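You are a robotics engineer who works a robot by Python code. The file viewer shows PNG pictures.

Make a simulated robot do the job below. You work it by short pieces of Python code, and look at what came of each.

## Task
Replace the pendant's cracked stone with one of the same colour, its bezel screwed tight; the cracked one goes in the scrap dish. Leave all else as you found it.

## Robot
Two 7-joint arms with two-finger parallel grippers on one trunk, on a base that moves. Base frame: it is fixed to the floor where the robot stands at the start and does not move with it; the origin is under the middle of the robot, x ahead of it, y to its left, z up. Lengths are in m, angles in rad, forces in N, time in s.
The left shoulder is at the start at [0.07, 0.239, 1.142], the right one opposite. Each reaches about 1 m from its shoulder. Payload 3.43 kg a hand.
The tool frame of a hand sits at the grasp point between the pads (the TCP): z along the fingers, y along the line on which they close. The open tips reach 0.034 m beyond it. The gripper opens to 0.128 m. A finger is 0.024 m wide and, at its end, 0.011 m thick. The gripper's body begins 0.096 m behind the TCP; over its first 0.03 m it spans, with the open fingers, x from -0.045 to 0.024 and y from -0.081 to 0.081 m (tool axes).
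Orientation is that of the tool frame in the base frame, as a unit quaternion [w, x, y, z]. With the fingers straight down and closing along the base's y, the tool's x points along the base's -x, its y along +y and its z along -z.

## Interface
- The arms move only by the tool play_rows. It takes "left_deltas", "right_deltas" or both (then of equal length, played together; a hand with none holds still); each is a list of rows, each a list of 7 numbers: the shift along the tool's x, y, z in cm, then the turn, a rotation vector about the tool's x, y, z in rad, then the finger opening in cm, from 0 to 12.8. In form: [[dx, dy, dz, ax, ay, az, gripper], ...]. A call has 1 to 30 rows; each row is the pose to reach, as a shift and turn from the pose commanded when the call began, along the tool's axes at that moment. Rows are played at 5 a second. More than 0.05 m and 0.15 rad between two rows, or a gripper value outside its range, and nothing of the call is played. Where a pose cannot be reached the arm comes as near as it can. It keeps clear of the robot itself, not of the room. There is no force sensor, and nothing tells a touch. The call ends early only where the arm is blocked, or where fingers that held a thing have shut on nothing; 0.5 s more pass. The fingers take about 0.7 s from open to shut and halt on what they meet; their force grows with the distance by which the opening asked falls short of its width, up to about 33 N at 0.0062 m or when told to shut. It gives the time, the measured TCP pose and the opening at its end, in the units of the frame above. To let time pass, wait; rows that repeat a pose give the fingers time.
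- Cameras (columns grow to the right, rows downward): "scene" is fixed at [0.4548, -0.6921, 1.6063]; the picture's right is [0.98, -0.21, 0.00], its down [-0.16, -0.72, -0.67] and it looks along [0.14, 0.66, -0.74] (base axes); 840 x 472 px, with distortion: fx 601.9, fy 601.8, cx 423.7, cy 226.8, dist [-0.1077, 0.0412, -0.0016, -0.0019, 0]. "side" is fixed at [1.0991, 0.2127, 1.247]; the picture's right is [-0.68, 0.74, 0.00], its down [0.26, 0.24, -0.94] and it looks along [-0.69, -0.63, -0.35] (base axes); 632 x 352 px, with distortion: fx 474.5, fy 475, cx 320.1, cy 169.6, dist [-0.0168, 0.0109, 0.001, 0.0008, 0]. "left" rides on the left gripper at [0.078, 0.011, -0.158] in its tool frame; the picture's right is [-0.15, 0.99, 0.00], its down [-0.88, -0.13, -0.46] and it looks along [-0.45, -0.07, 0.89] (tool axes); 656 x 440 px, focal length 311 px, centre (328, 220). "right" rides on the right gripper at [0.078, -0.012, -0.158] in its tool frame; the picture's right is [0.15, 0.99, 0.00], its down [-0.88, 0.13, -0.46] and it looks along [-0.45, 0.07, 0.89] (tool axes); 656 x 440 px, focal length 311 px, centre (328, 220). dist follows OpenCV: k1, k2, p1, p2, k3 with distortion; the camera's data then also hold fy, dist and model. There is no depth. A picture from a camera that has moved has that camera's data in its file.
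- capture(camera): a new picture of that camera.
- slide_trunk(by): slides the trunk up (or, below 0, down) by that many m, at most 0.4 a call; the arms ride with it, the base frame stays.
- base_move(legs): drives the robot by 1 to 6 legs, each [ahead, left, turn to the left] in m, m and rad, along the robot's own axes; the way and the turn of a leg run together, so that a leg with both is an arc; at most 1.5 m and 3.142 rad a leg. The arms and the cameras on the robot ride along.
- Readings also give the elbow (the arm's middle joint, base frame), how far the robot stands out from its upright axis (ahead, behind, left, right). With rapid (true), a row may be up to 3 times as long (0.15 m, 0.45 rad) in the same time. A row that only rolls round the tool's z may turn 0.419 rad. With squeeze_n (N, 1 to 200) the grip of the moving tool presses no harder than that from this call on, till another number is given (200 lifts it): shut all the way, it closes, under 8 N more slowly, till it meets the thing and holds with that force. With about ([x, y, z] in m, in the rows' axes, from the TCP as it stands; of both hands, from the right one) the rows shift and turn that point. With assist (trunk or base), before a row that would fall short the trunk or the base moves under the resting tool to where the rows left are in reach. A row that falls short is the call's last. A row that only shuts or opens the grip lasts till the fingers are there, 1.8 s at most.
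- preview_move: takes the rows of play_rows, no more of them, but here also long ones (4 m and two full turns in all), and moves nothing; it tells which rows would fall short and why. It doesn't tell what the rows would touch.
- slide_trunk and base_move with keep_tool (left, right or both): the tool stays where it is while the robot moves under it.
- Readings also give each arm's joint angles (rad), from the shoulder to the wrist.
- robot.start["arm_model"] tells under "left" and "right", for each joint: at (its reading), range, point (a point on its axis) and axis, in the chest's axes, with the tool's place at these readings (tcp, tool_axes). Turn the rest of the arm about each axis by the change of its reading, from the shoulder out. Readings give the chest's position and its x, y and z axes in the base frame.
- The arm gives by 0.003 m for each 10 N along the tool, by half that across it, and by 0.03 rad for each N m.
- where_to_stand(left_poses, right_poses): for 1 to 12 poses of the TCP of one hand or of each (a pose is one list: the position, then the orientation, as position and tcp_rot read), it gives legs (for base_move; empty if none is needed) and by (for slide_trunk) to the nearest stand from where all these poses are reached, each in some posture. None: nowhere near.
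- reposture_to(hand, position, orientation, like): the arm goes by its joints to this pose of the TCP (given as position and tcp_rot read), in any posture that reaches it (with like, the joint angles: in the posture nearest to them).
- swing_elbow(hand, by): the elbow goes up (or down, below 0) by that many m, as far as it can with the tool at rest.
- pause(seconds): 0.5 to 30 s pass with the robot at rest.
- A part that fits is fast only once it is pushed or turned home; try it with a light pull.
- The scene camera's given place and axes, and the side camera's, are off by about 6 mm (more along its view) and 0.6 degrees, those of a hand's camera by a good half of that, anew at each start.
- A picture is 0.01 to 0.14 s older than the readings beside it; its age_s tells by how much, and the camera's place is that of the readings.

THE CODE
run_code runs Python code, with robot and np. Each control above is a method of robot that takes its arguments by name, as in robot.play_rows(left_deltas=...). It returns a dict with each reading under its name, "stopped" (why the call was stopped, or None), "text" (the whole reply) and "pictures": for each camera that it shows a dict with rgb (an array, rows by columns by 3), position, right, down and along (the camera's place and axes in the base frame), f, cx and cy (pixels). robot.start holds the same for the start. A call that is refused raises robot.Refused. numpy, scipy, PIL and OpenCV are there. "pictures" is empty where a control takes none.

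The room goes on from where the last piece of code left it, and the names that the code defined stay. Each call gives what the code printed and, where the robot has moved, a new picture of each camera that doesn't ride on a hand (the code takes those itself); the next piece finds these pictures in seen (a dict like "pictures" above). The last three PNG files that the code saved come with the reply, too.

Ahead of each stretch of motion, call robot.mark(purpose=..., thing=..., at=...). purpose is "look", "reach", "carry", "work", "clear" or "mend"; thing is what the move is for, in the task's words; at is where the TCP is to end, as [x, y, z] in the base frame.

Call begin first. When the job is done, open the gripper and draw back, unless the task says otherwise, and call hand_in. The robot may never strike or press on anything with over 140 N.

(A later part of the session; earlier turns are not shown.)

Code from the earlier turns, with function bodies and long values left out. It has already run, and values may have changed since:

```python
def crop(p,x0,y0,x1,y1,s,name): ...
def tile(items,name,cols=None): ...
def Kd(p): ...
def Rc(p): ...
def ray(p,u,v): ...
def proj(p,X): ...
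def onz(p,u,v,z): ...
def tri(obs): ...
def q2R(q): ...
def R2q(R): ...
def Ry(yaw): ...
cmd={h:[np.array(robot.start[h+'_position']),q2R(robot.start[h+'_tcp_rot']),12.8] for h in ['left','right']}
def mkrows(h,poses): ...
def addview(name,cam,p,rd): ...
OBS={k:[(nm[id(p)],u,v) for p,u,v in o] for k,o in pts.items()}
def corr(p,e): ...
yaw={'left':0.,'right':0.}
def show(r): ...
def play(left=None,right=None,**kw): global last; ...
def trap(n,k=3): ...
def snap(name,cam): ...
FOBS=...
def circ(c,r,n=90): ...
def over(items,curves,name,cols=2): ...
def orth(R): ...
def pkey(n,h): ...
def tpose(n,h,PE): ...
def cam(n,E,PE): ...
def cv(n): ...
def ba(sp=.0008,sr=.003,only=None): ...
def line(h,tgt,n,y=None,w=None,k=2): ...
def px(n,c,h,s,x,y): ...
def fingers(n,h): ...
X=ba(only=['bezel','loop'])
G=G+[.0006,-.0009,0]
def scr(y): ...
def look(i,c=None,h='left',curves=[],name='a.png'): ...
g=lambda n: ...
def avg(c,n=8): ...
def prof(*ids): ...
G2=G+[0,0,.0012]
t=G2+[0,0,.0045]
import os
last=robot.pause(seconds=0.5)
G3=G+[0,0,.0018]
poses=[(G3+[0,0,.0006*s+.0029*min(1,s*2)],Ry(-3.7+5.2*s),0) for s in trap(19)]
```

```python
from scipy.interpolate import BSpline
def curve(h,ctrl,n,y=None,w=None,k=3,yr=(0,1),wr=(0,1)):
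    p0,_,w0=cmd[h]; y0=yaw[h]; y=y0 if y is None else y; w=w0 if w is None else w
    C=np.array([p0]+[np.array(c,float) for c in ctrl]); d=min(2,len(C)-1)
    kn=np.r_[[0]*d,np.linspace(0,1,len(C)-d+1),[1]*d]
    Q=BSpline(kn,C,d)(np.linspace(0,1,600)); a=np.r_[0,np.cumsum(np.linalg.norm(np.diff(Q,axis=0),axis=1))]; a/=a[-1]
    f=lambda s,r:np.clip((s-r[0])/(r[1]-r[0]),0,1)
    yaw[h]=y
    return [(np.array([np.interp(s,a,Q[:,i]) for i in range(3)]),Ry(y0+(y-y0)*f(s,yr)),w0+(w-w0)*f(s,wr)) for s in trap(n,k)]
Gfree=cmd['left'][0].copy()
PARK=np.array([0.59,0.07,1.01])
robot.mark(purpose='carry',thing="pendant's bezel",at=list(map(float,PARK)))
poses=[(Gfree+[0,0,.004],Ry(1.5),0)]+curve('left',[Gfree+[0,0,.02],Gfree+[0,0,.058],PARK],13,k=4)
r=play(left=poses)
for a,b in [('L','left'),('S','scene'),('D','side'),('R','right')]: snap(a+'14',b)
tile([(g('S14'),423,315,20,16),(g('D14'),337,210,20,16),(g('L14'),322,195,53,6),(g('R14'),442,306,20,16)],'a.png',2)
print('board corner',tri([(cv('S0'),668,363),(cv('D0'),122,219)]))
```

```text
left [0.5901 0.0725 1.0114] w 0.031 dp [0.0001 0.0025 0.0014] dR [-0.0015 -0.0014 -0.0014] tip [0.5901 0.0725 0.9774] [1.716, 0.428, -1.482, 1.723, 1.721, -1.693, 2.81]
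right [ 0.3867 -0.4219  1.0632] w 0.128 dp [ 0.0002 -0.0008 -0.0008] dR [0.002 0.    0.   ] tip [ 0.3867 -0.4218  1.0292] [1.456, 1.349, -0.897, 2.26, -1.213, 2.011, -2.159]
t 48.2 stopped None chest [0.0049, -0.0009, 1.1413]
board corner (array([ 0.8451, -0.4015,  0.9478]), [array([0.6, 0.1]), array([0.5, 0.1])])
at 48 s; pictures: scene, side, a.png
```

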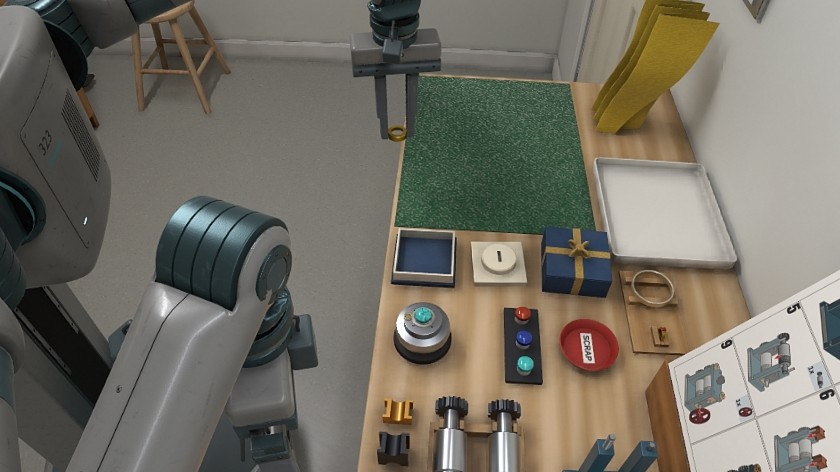

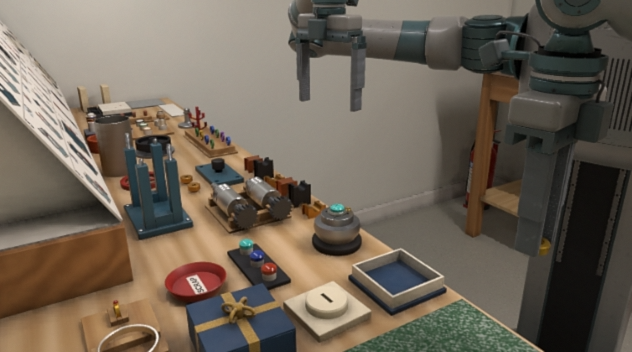

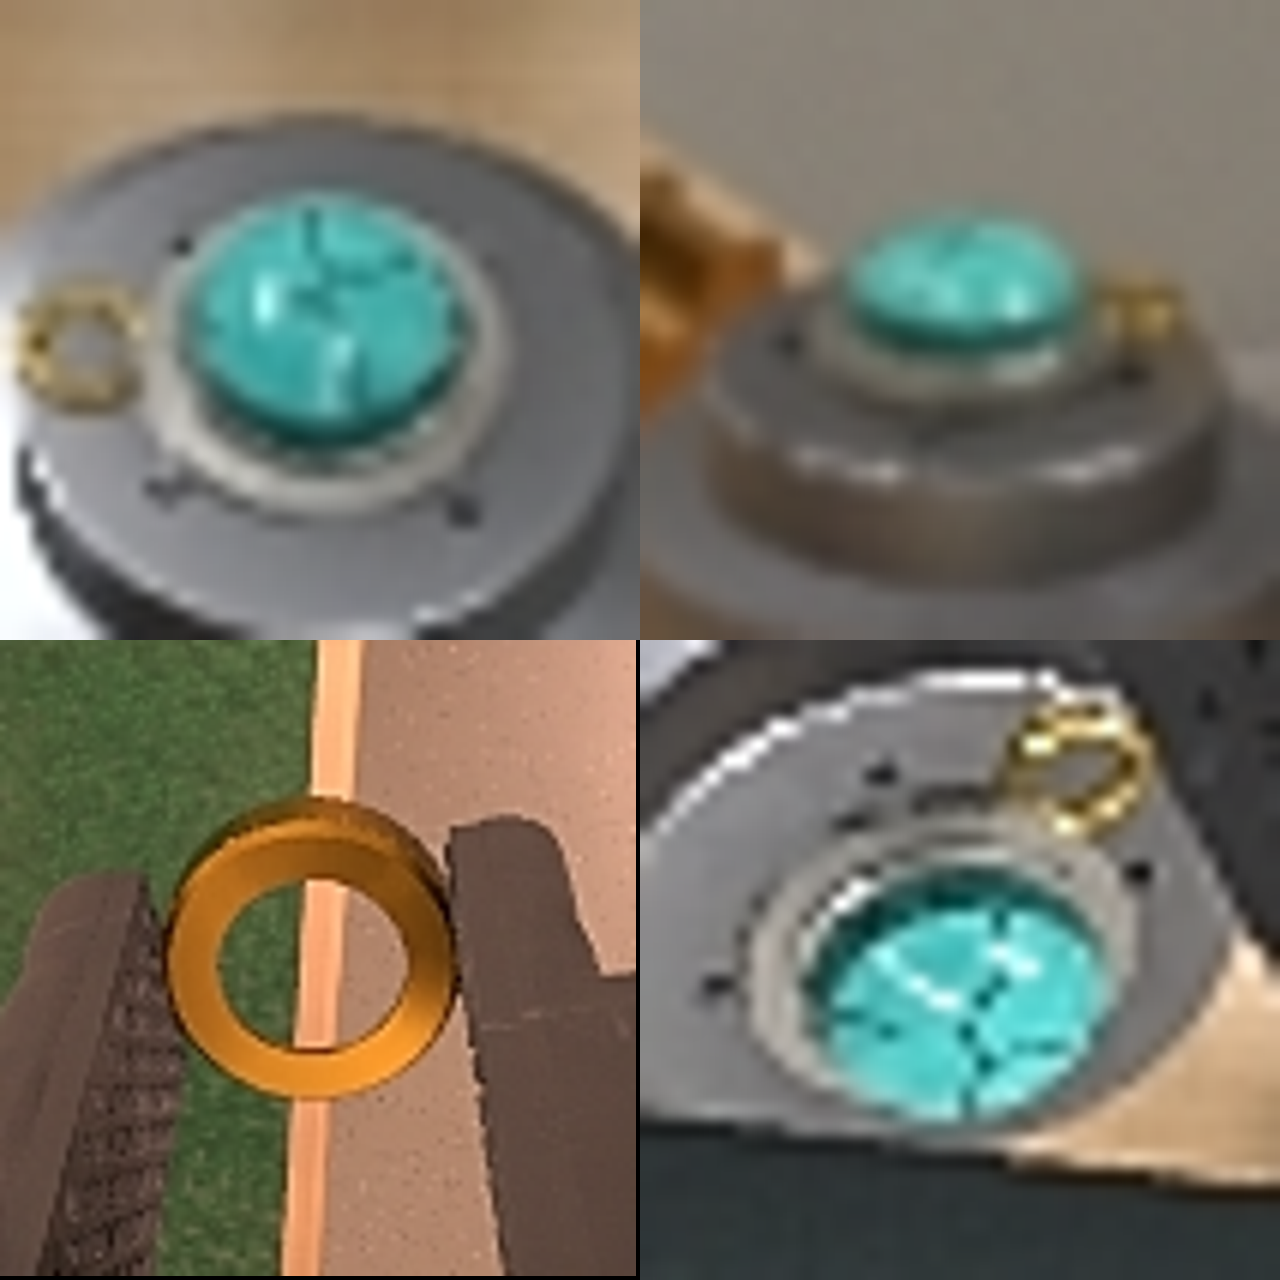

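```python
YR=-1.8
Bz=X['bezel']; H=np.array([Bz[0],Bz[1],0.972])
pv=[(H,Ry(YR),4),(H-[0,0,.03],Ry(YR),4),(H,Ry(YR),4),([0.794,-0.31,.96],Ry(YR),4),([0.794,-0.31,.89],Ry(YR),4),([0.692,-0.324,.95],Ry(YR),4),([0.692,-0.324,.90],Ry(YR),4),(H,Ry(YR),4)]
t=robot.preview_move(right_deltas=mkrows('right',pv))['text']; print(t)
if t.startswith('every'):
    robot.mark(purpose='reach',thing="cracked stone",at=list(map(float,H)))
    r=play(right=curve('right',[H+[-.01,-.01,.05],H],15,y=YR,w=3.8,wr=(0,.8)))
    look(15,h='right')
    crop(g('R15'),0,0,656,440,2,'b.png')
```

```text
every row is in reach
left [0.5903 0.0729 1.0113] w 0.031 dp [0.0003 0.0029 0.0013] dR [-0.0029 -0.0027 -0.0014] tip [0.5904 0.0728 0.9773] [1.716, 0.428, -1.484, 1.726, 1.719, -1.693, 2.812]
right [ 0.5639 -0.2428  0.9727] w 0.038 dp [-0.0014  0.0009  0.0007] dR [-0.0037  0.0047  0.001 ] tip [ 0.5637 -0.2429  0.9387] [1.625, 0.812, -1.454, 1.932, -1.484, 1.709, -0.213]
t 52.5 stopped None chest [0.0048, -0.0017, 1.1419]
at 53 s; pictures: scene, side, a.png, b.png
```

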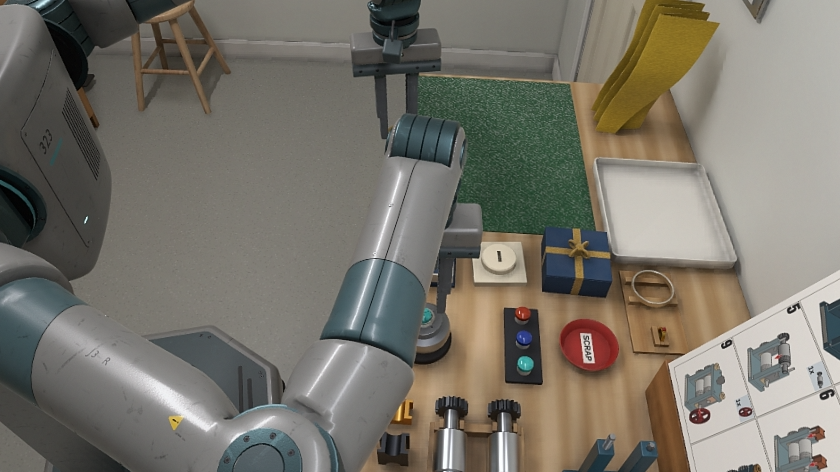

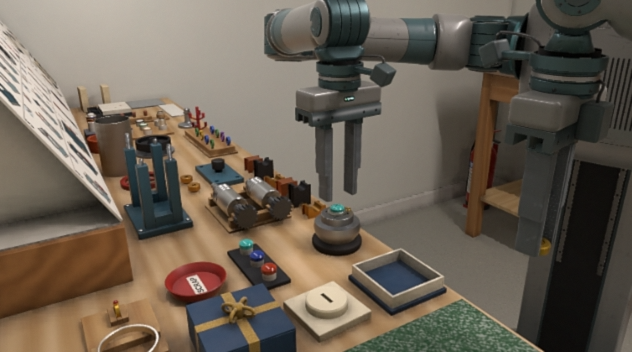

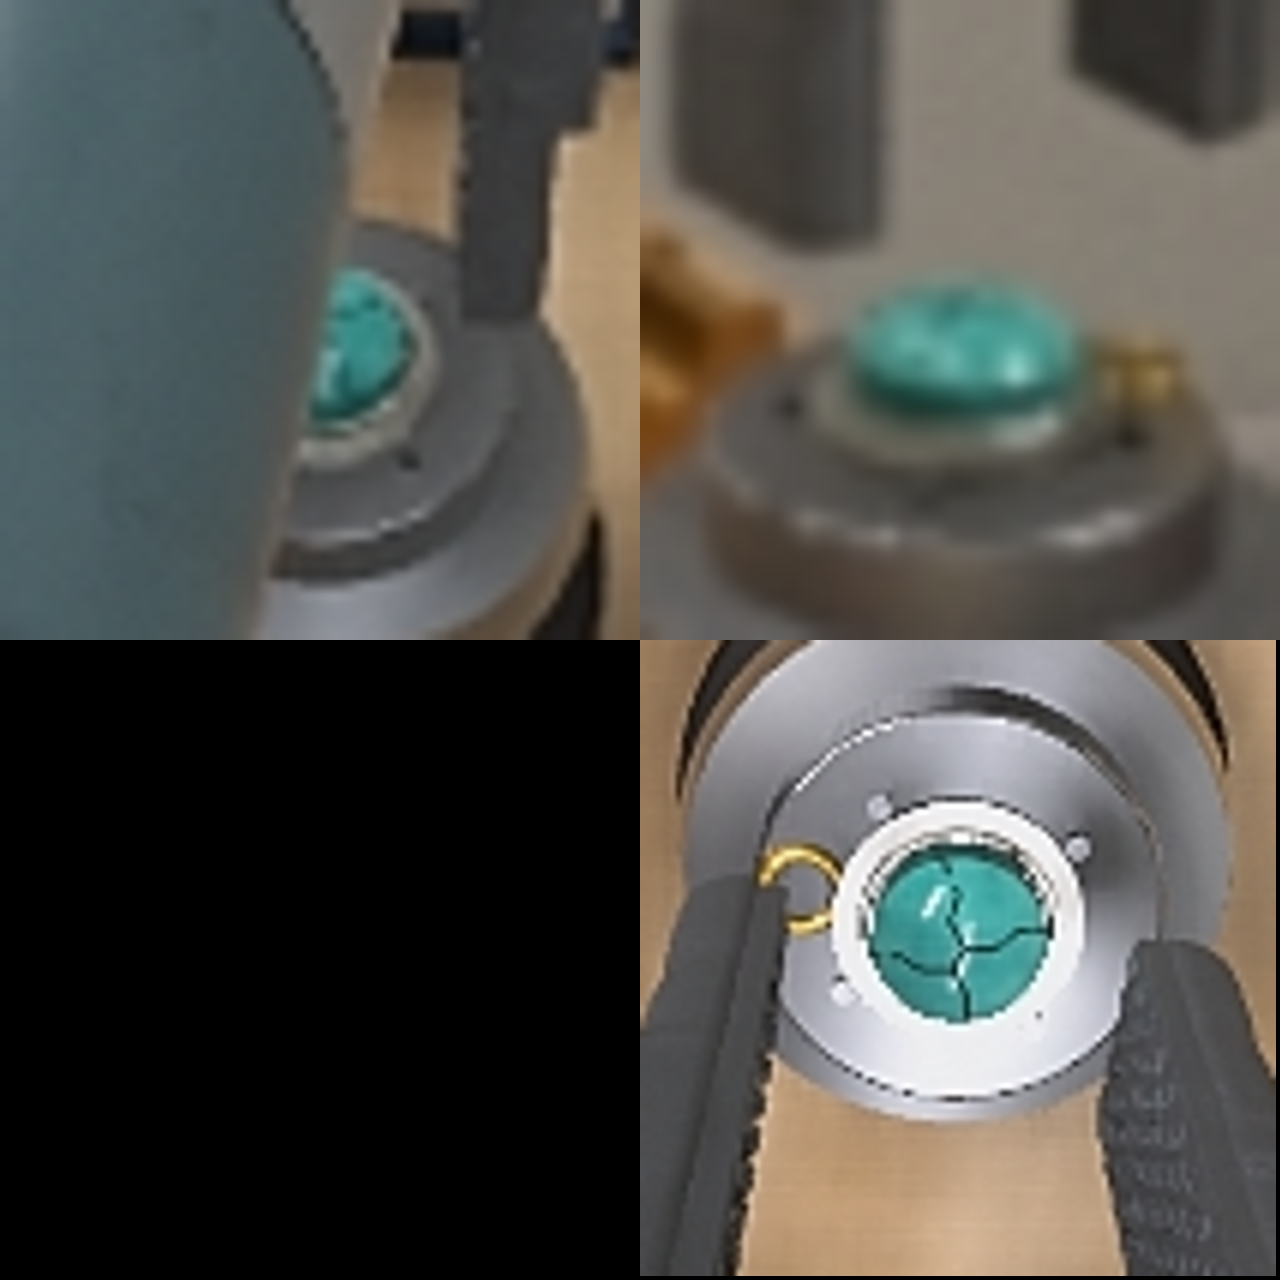

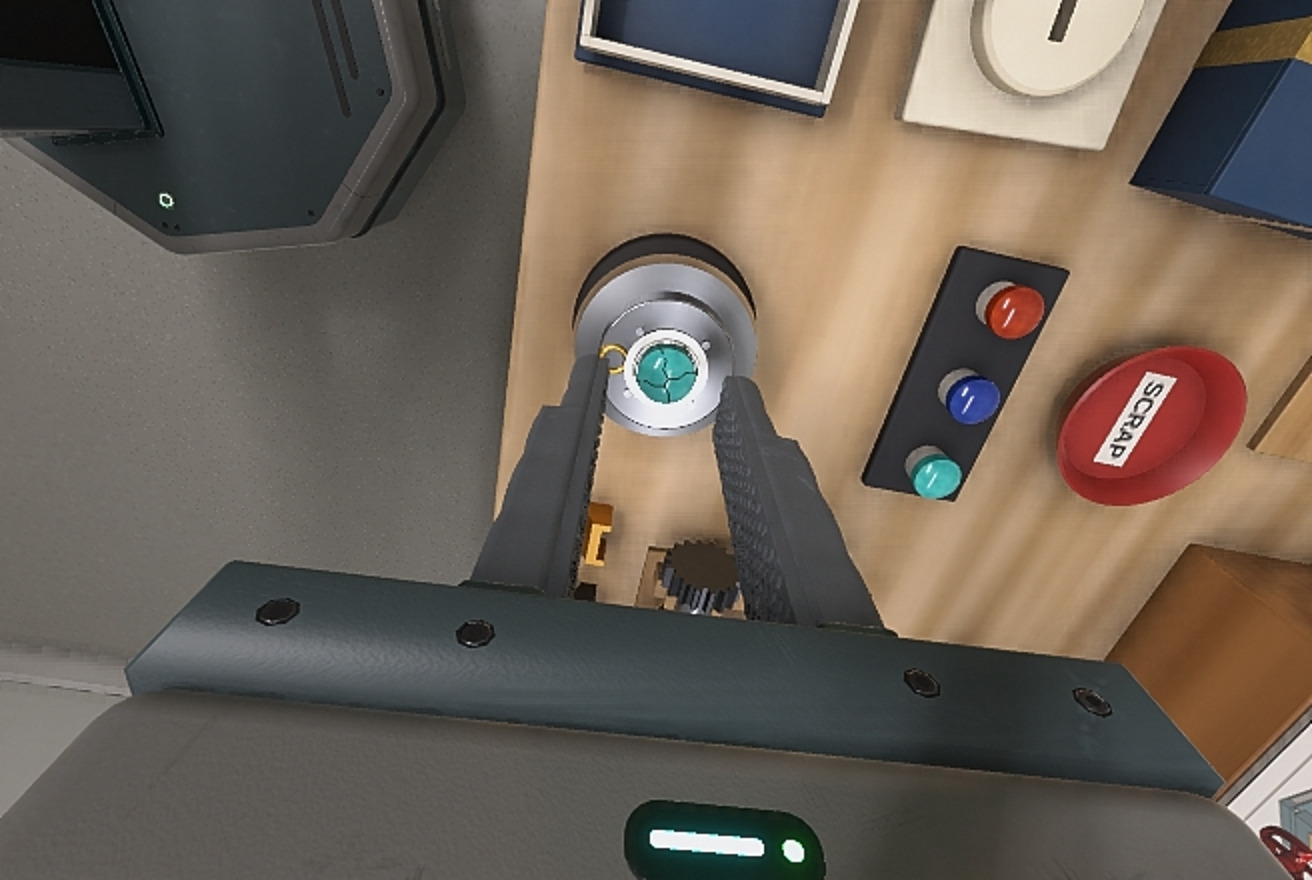

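```python
Bz=X['bezel']
new=[('R15','right',1,-1,*px('R15',Bz,53,6,788-640,888-640)[1:]),('R15','right',1,1,*px('R15',Bz,53,6,1135-640,941-640)[1:]),('R15','right',-1,1,*px('R15',Bz,53,6,1096-640,1128-640)[1:]),
('D15','right',-1,-1,*px('D15',Bz,20,16,1068-640,70)[1:]),('D15','right',1,-1,*px('D15',Bz,20,16,1202-640,148)[1:]),('D15','right',1,1,*px('D15',Bz,20,16,886-640,243)[1:]),
('S15','right',-1,1,*px('S15',Bz,32,10,461,320)[1:])]
lp=px('R15',Bz,53,6,802-640,889-640)
crk=[px('R15',Bz,53,6,961-640,961-640),('S14',403+325/16,295+305/16),('R14',422+(970-640)/16,286+(1035-640)/16)]
FOBS+=new; OBS['loop'].append(lp)
for k,u,v in [('pad1',902,120),('pad2',1104,150),('box1',578,44),('box2',830,106),('strip3',958,246),('strip1',862,484),('strip2',954,502),('scrap',1135,419)]: OBS[k].append(('R15',u/2,v/2))
X=ba(only=['bezel','loop','turq','scrap','scraprim'])
Bz=X['bezel']
def cz(z): return np.array([Bz[0],Bz[1],z])
over([('S14',cz(.915),16,20),('D14',cz(.915),16,20),('R14',cz(.915),16,20),('R15',cz(.915),26,12)],[circ(cz(.918),.0115,40),circ(cz(.915),.0115,40),circ(cz(.9115),.0155,50)],'a.png')
T=X['turq']
def tz(z): return np.array([T[0],T[1],z])
over([('S14',T,16,20),('D14',T,16,20),('L0',T,16,20),('R15',T,26,12)],[circ(tz(.8745),.0115,40),circ(tz(.8695),.0115,40)],'b.png')
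```

```text
scene [ 0.0038  0.0002  0.0039  0.0004 -0.0103  0.006 ]
side [-0.0014  0.0004  0.0053 -0.0014  0.003  -0.0028]
left [ 0.0045 -0.0004  0.0068  0.0003 -0.0025  0.0001]
right [-0.0024 -0.0039 -0.0051  0.0031 -0.0037  0.0026]
left [ 0.5644 -0.2422  0.9479] [ 0.0001 -0.0001  0.0003  0.0012 -0.0001 -0.0009]
left [ 0.565  -0.2443  0.9774] [-0.0008  0.0002  0.0006 -0.0015  0.0009  0.003 ]
left [ 0.6185 -0.0564  1.1553] [ 0.0003 -0.0008 -0.0004 -0.0007  0.0003  0.0005]
right [ 0.3865 -0.4211  1.064 ] [-0.0002  0.0007 -0.0007  0.0014 -0.      0.0022]
right [ 0.5639 -0.2428  0.9727] [ 0.0004 -0.      0.0001 -0.0015  0.0001 -0.0012]
finger [0.0117 0.034 ] cost 78.73021738387953 278
bezel [ 0.5653 -0.2436  0.9208] [0.0005 0.0005 0.0008]
turq [ 0.6916 -0.3237  0.8752] [0.0007 0.0007 0.001 ]
scrap [ 0.7946 -0.3093  0.8539] [0.0008 0.0008 0.0011]
scraprim [ 0.7939 -0.3109  0.8648] [0.0008 0.0009 0.0011]
loop [ 0.5458 -0.2378  0.9101] [0.0005 0.0005 0.0008]
  res strip3 R15 [1.2824 0.4404]
  res right R15 [0.9013 0.4193]
  res right R15 [-0.5397 -0.8017]
  res strip1 D0 [0.7482 0.4946]
  res loop D0 [-0.8573  0.0586]
  res strip3 D0 [0.7997 1.0678]
  res box2 L1 [-0.0891  1.2134]
  res pad2 L1 [-0.1918 -0.733 ]
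  res box2 S0 [0.1402 0.8472]
at 53 s; pictures: a.png, b.png
```

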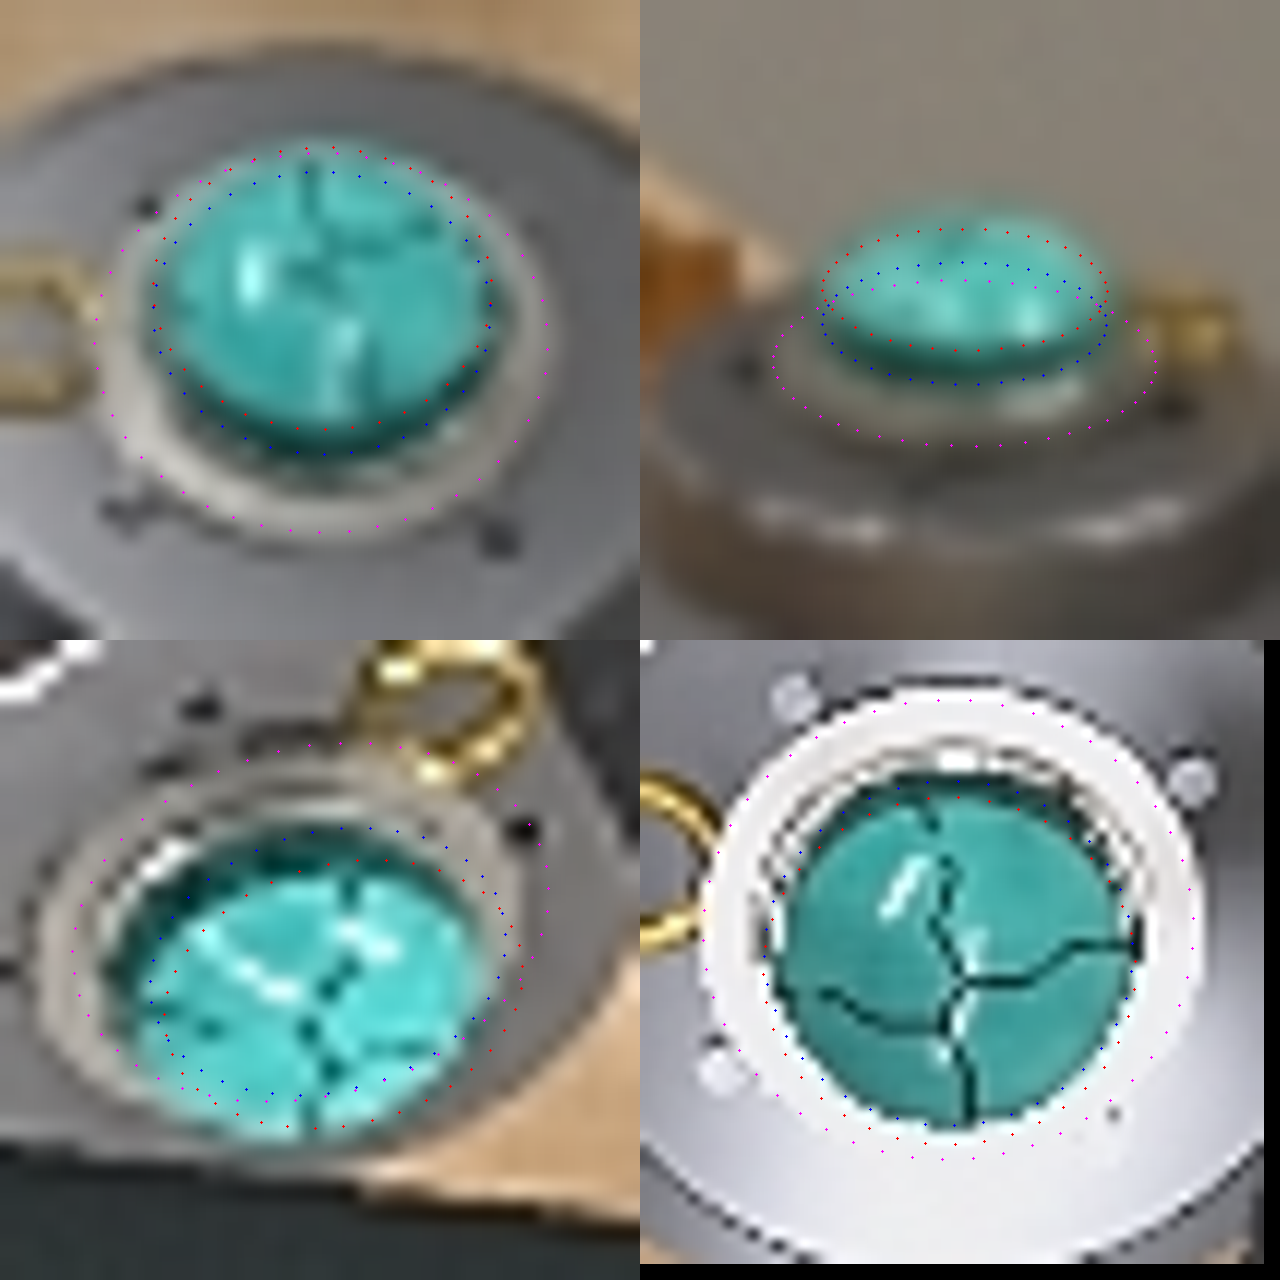

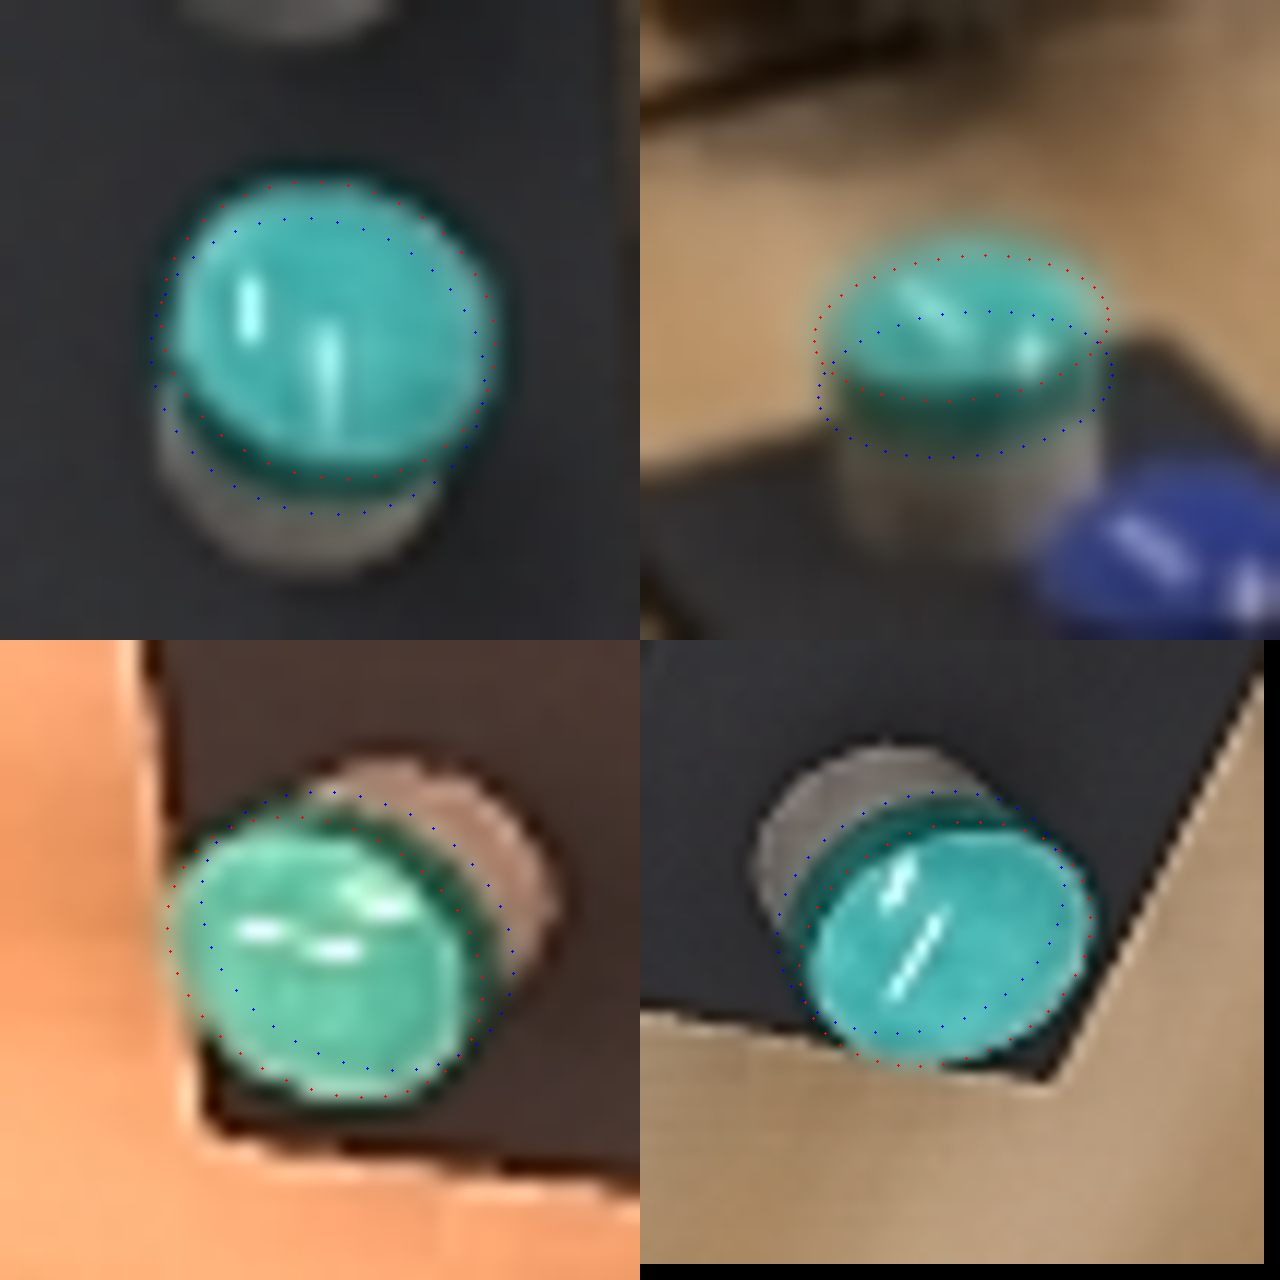

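```python
GS=cmd['right'][0]+[.001,-.0003,-.0238]
robot.mark(purpose='reach',thing="cracked stone",at=list(map(float,GS)))
r=play(right=line('right',GS,4,w=3.1))
look(16,h='right',name='b.png')
over([('S16',cz(.915),20,16),('D16',cz(.915),20,16),('R16',cz(.915),40,8)],[circ(cz(.918),.011,40),circ(cz(.9115),.016,50),fingers('R16','right')],'a.png')
```

```text
left [0.5903 0.0729 1.0114] w 0.031 dp [0.0003 0.0029 0.0014] dR [-0.0029 -0.0027 -0.0014] tip [0.5904 0.0728 0.9774] [1.716, 0.428, -1.484, 1.726, 1.719, -1.693, 2.812]
right [ 0.5656 -0.2432  0.9503] w 0.0323 dp [-0.0007  0.0008  0.0021] dR [-0.0037  0.0047  0.001 ] tip [ 0.5654 -0.2433  0.9163] [1.587, 0.815, -1.466, 1.934, -1.518, 1.681, -0.216]
t 53.9 stopped None chest [0.0048, -0.0017, 1.1419]
at 54 s; pictures: scene, side, b.png, a.png
```

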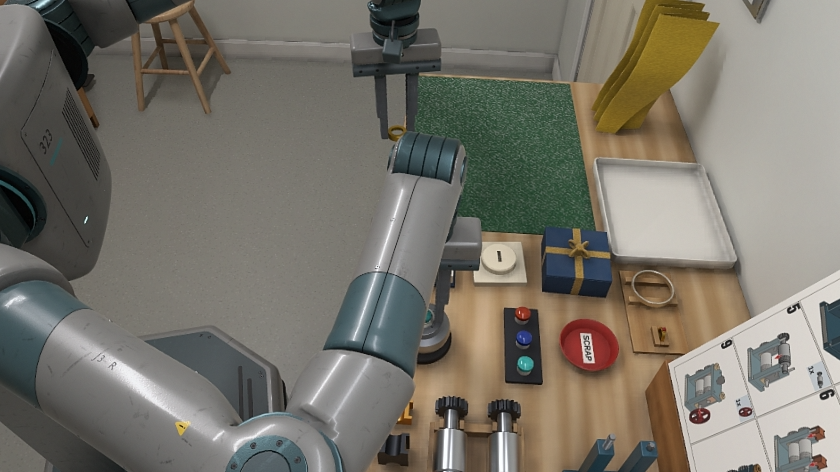

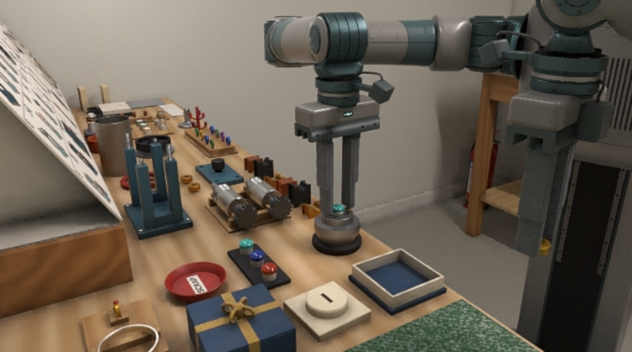

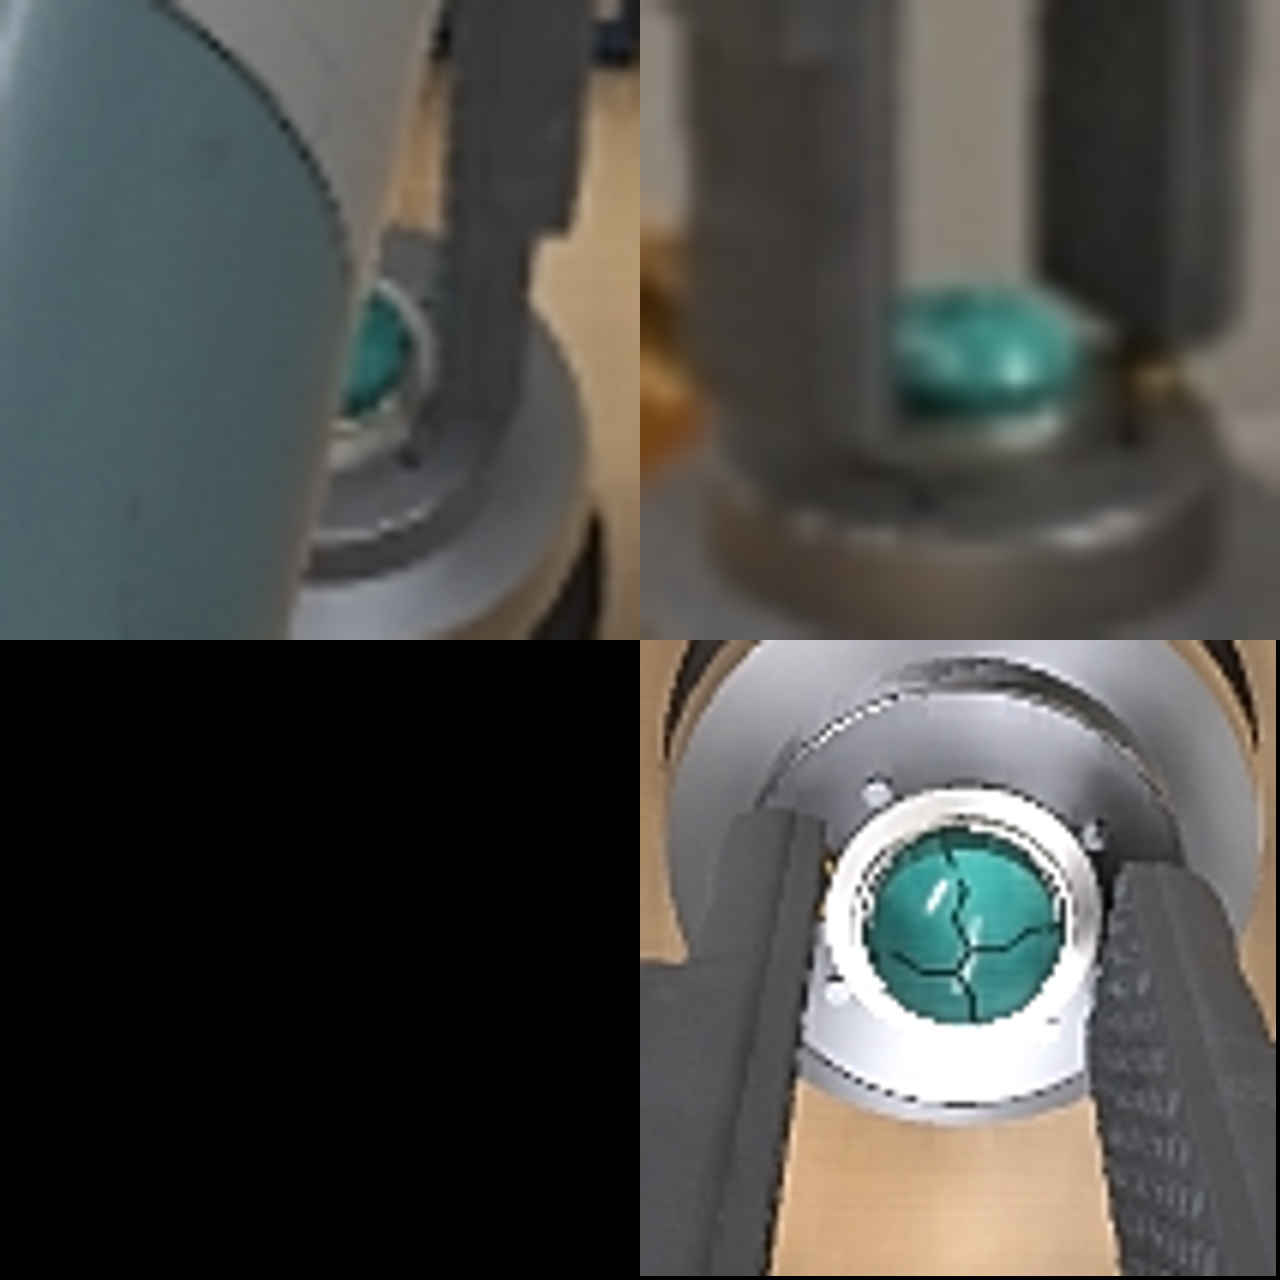

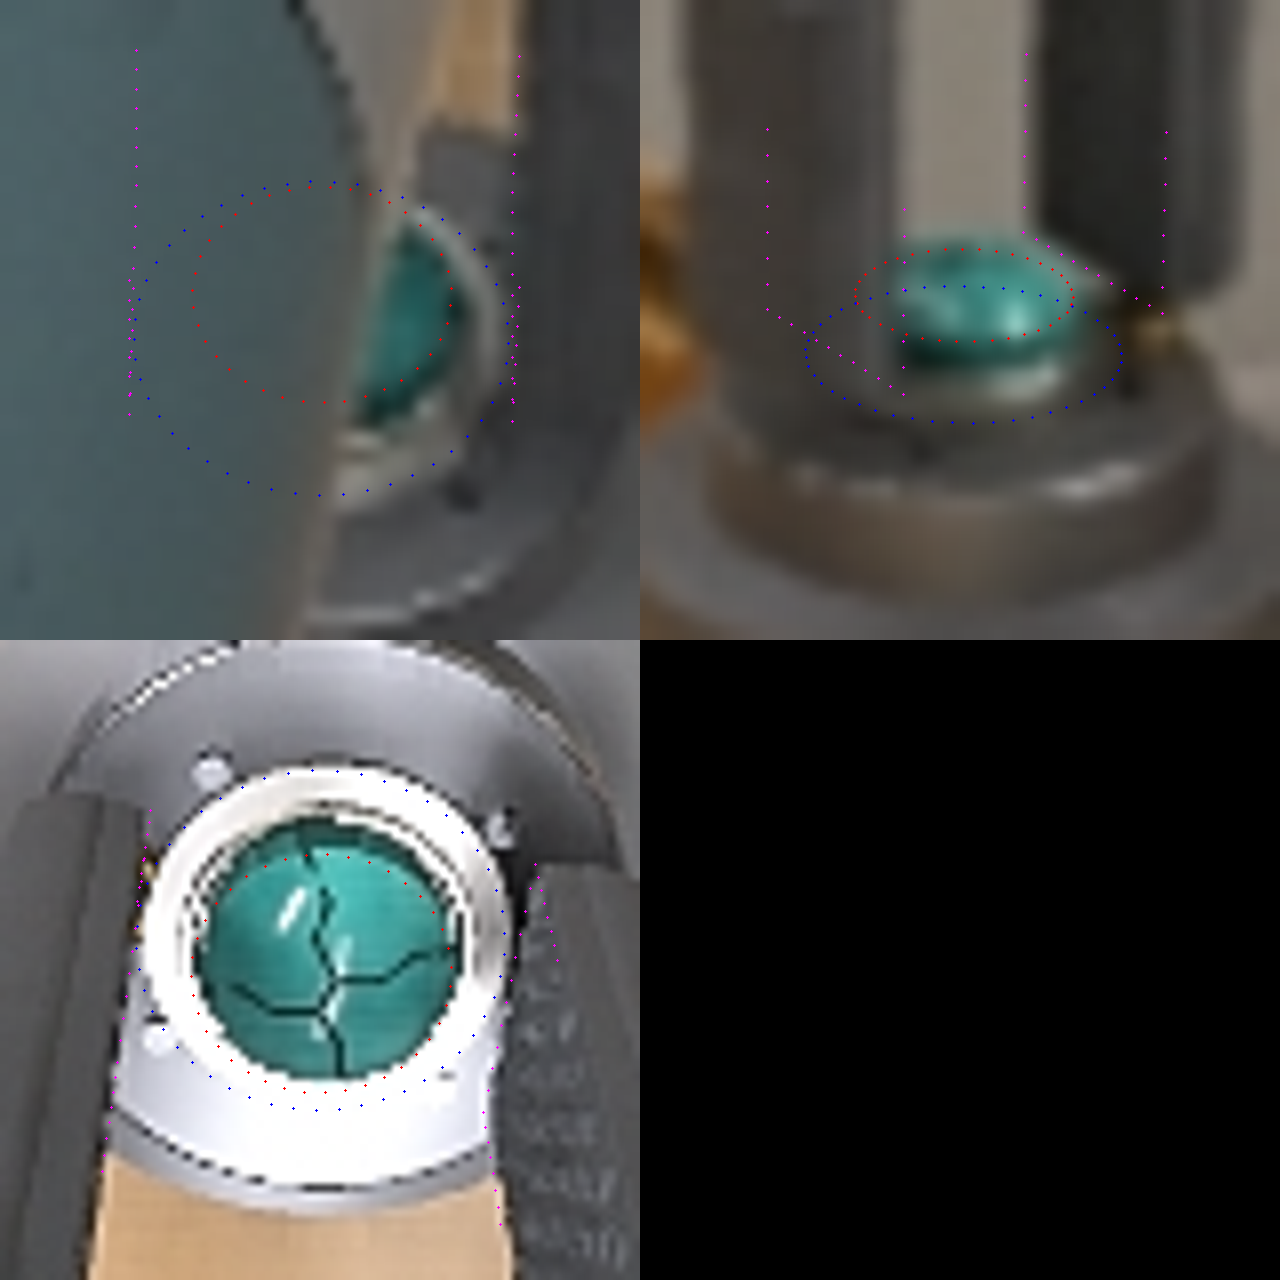

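```python
GS=GS+[.0004,.0003,-.0012]
robot.mark(purpose='reach',thing="cracked stone",at=list(map(float,GS)))
r=play(right=[(GS,Ry(YR),3.1),(GS,Ry(YR),0)],squeeze_n=10)
look(17,h='right',name='a.png')
over([('S17',cz(.915),20,16),('D17',cz(.915),20,16),('R17',cz(.915),40,8)],[circ(cz(.918),.011,40),circ(cz(.9115),.016,50),fingers('R17','right')],'a.png')
```

```text
left [0.5904 0.0729 1.0113] w 0.031 dp [0.0004 0.0029 0.0013] dR [-0.0029 -0.0027 -0.0014] tip [0.5905 0.0728 0.9773] [1.716, 0.428, -1.484, 1.726, 1.719, -1.693, 2.812]
right [ 0.566  -0.2433  0.9477] w 0.021 dp [-0.0007  0.0004  0.0007] dR [-0.0041  0.0019 -0.0018] tip [ 0.5659 -0.2434  0.9137] [1.585, 0.813, -1.468, 1.937, -1.525, 1.677, -0.215]
t 55.3 stopped None chest [0.0048, -0.0017, 1.1419]
at 55 s; pictures: scene, side, a.png
```

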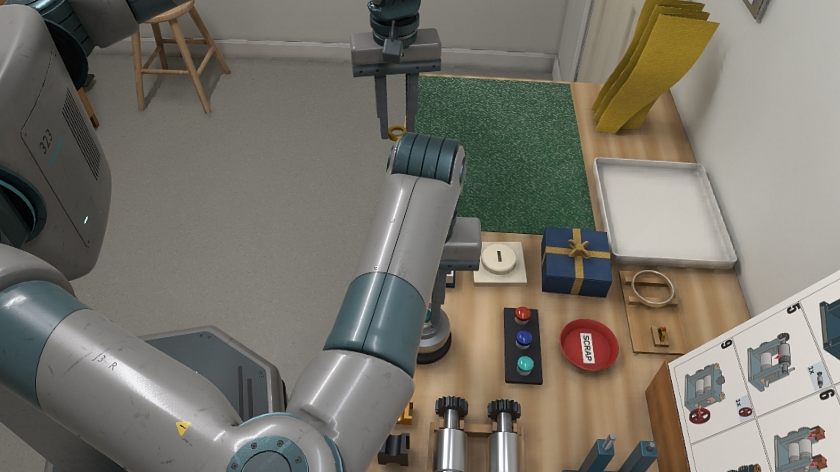

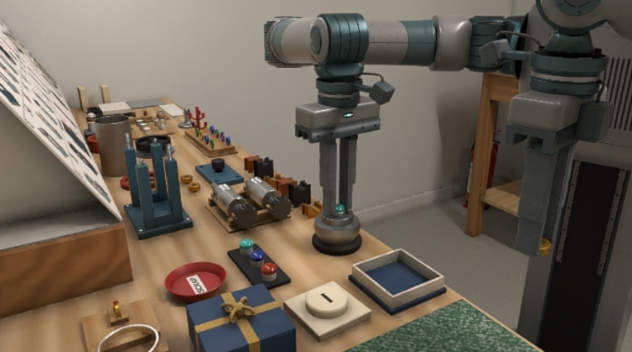

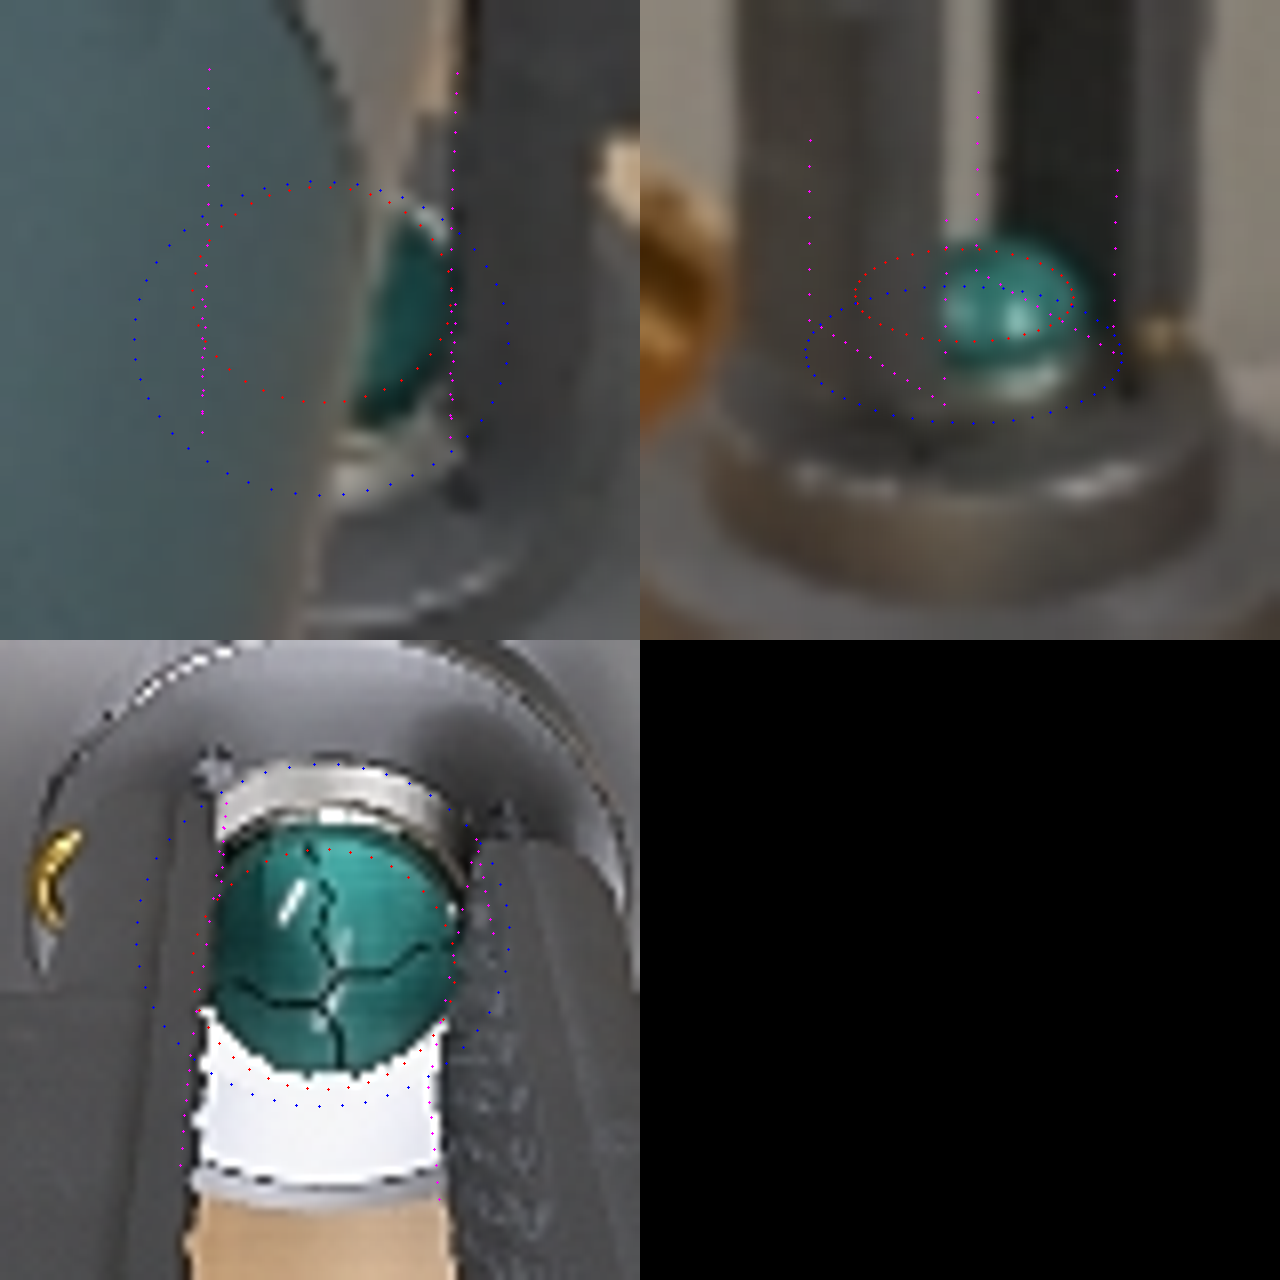

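```python
robot.mark(purpose='carry',thing="cracked stone",at=list(map(float,GS+[.02,-.005,.03])))
poses=[(GS+[0,0,.003],Ry(YR),0)]+curve('right',[GS+[0,0,.015],GS+[0,0,.027],GS+[.02,-.005,.03]],4,k=2)
r=play(right=poses)
look(18,h='right',name='a.png')
over([('S18',cz(.915),20,16),('D18',cz(.925),32,10),('R18',cz(.915),26,12),('R18',cz(.915)+[.015,0,0],53,6)],[],'a.png')
```

```text
left [0.5904 0.0728 1.0113] w 0.031 dp [0.0004 0.0028 0.0013] dR [-0.0015 -0.0014 -0.0014] tip [0.5904 0.0728 0.9773] [1.716, 0.428, -1.484, 1.726, 1.719, -1.693, 2.813]
right [ 0.5853 -0.2471  0.9773] w 0.021 dp [-0.0014  0.0016  0.0003] dR [-0.0025  0.0031  0.001 ] tip [ 0.5852 -0.2472  0.9433] [1.625, 0.794, -1.443, 1.857, -1.491, 1.721, -0.269]
t 56.8 stopped None chest [0.005, -0.0018, 1.1419]
at 57 s; pictures: scene, side, a.png
```

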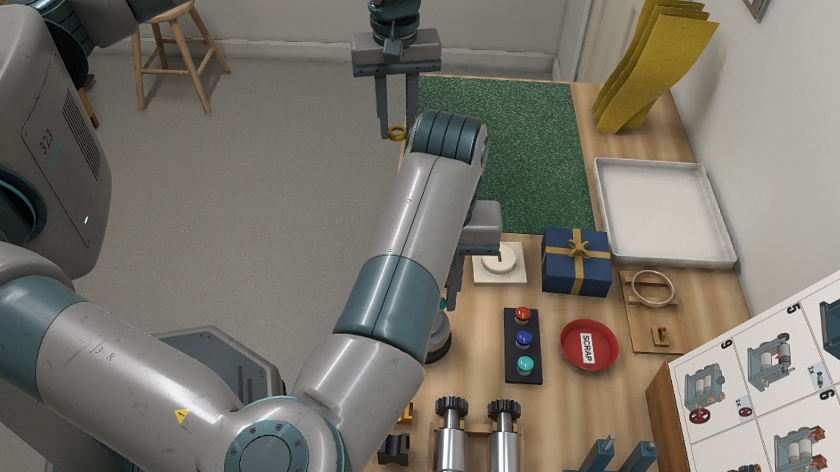

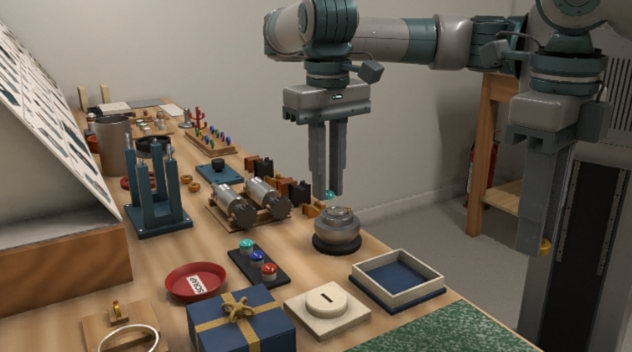

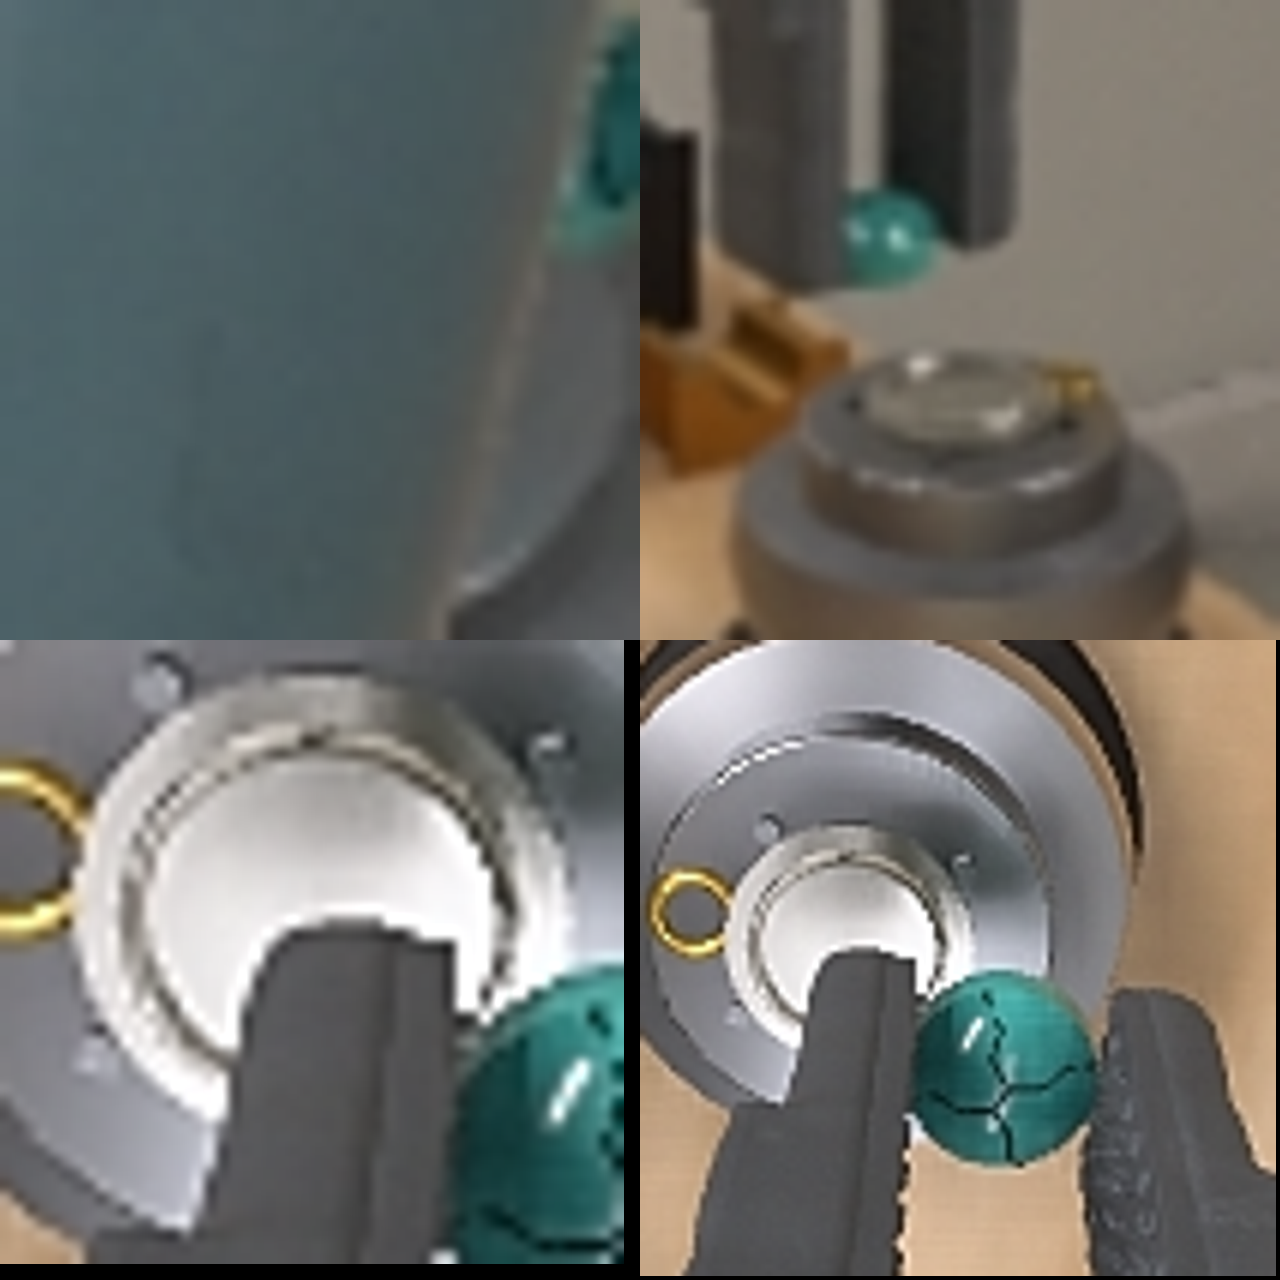

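```python
DS=np.array([0.7945,-0.3105,0.8900])
robot.mark(purpose='carry',thing="cracked stone",at=list(map(float,DS)))
poses=curve('right',[[0.68,-0.275,0.978],DS+[0,0,.06],DS+[0,0,.004]],12,k=4)+[(DS,Ry(YR),0)]
r=play(right=poses)
look(19,c=X['scrap'],h='right',name='a.png')
over([('S19',X['scrap'],40,8),('D19',X['scrap'],40,8),('R19',X['scrap'],80,4)],[],'a.png')
```

```text
left [0.5905 0.0729 1.0114] w 0.031 dp [0.0005 0.0029 0.0014] dR [-0.0015 -0.0014 -0.0014] tip [0.5905 0.0729 0.9774] [1.717, 0.428, -1.482, 1.726, 1.721, -1.693, 2.813]
right [ 0.7929 -0.3097  0.892 ] w 0.021 dp [-0.0016  0.0008  0.002 ] dR [-0.0041  0.0019  0.001 ] tip [ 0.7928 -0.3098  0.858 ] [1.532, 0.478, -1.51, 0.876, -1.63, 1.581, -0.944]
t 59.8 stopped None chest [0.0071, -0.0011, 1.1411]
at 60 s; pictures: scene, side, a.png
```

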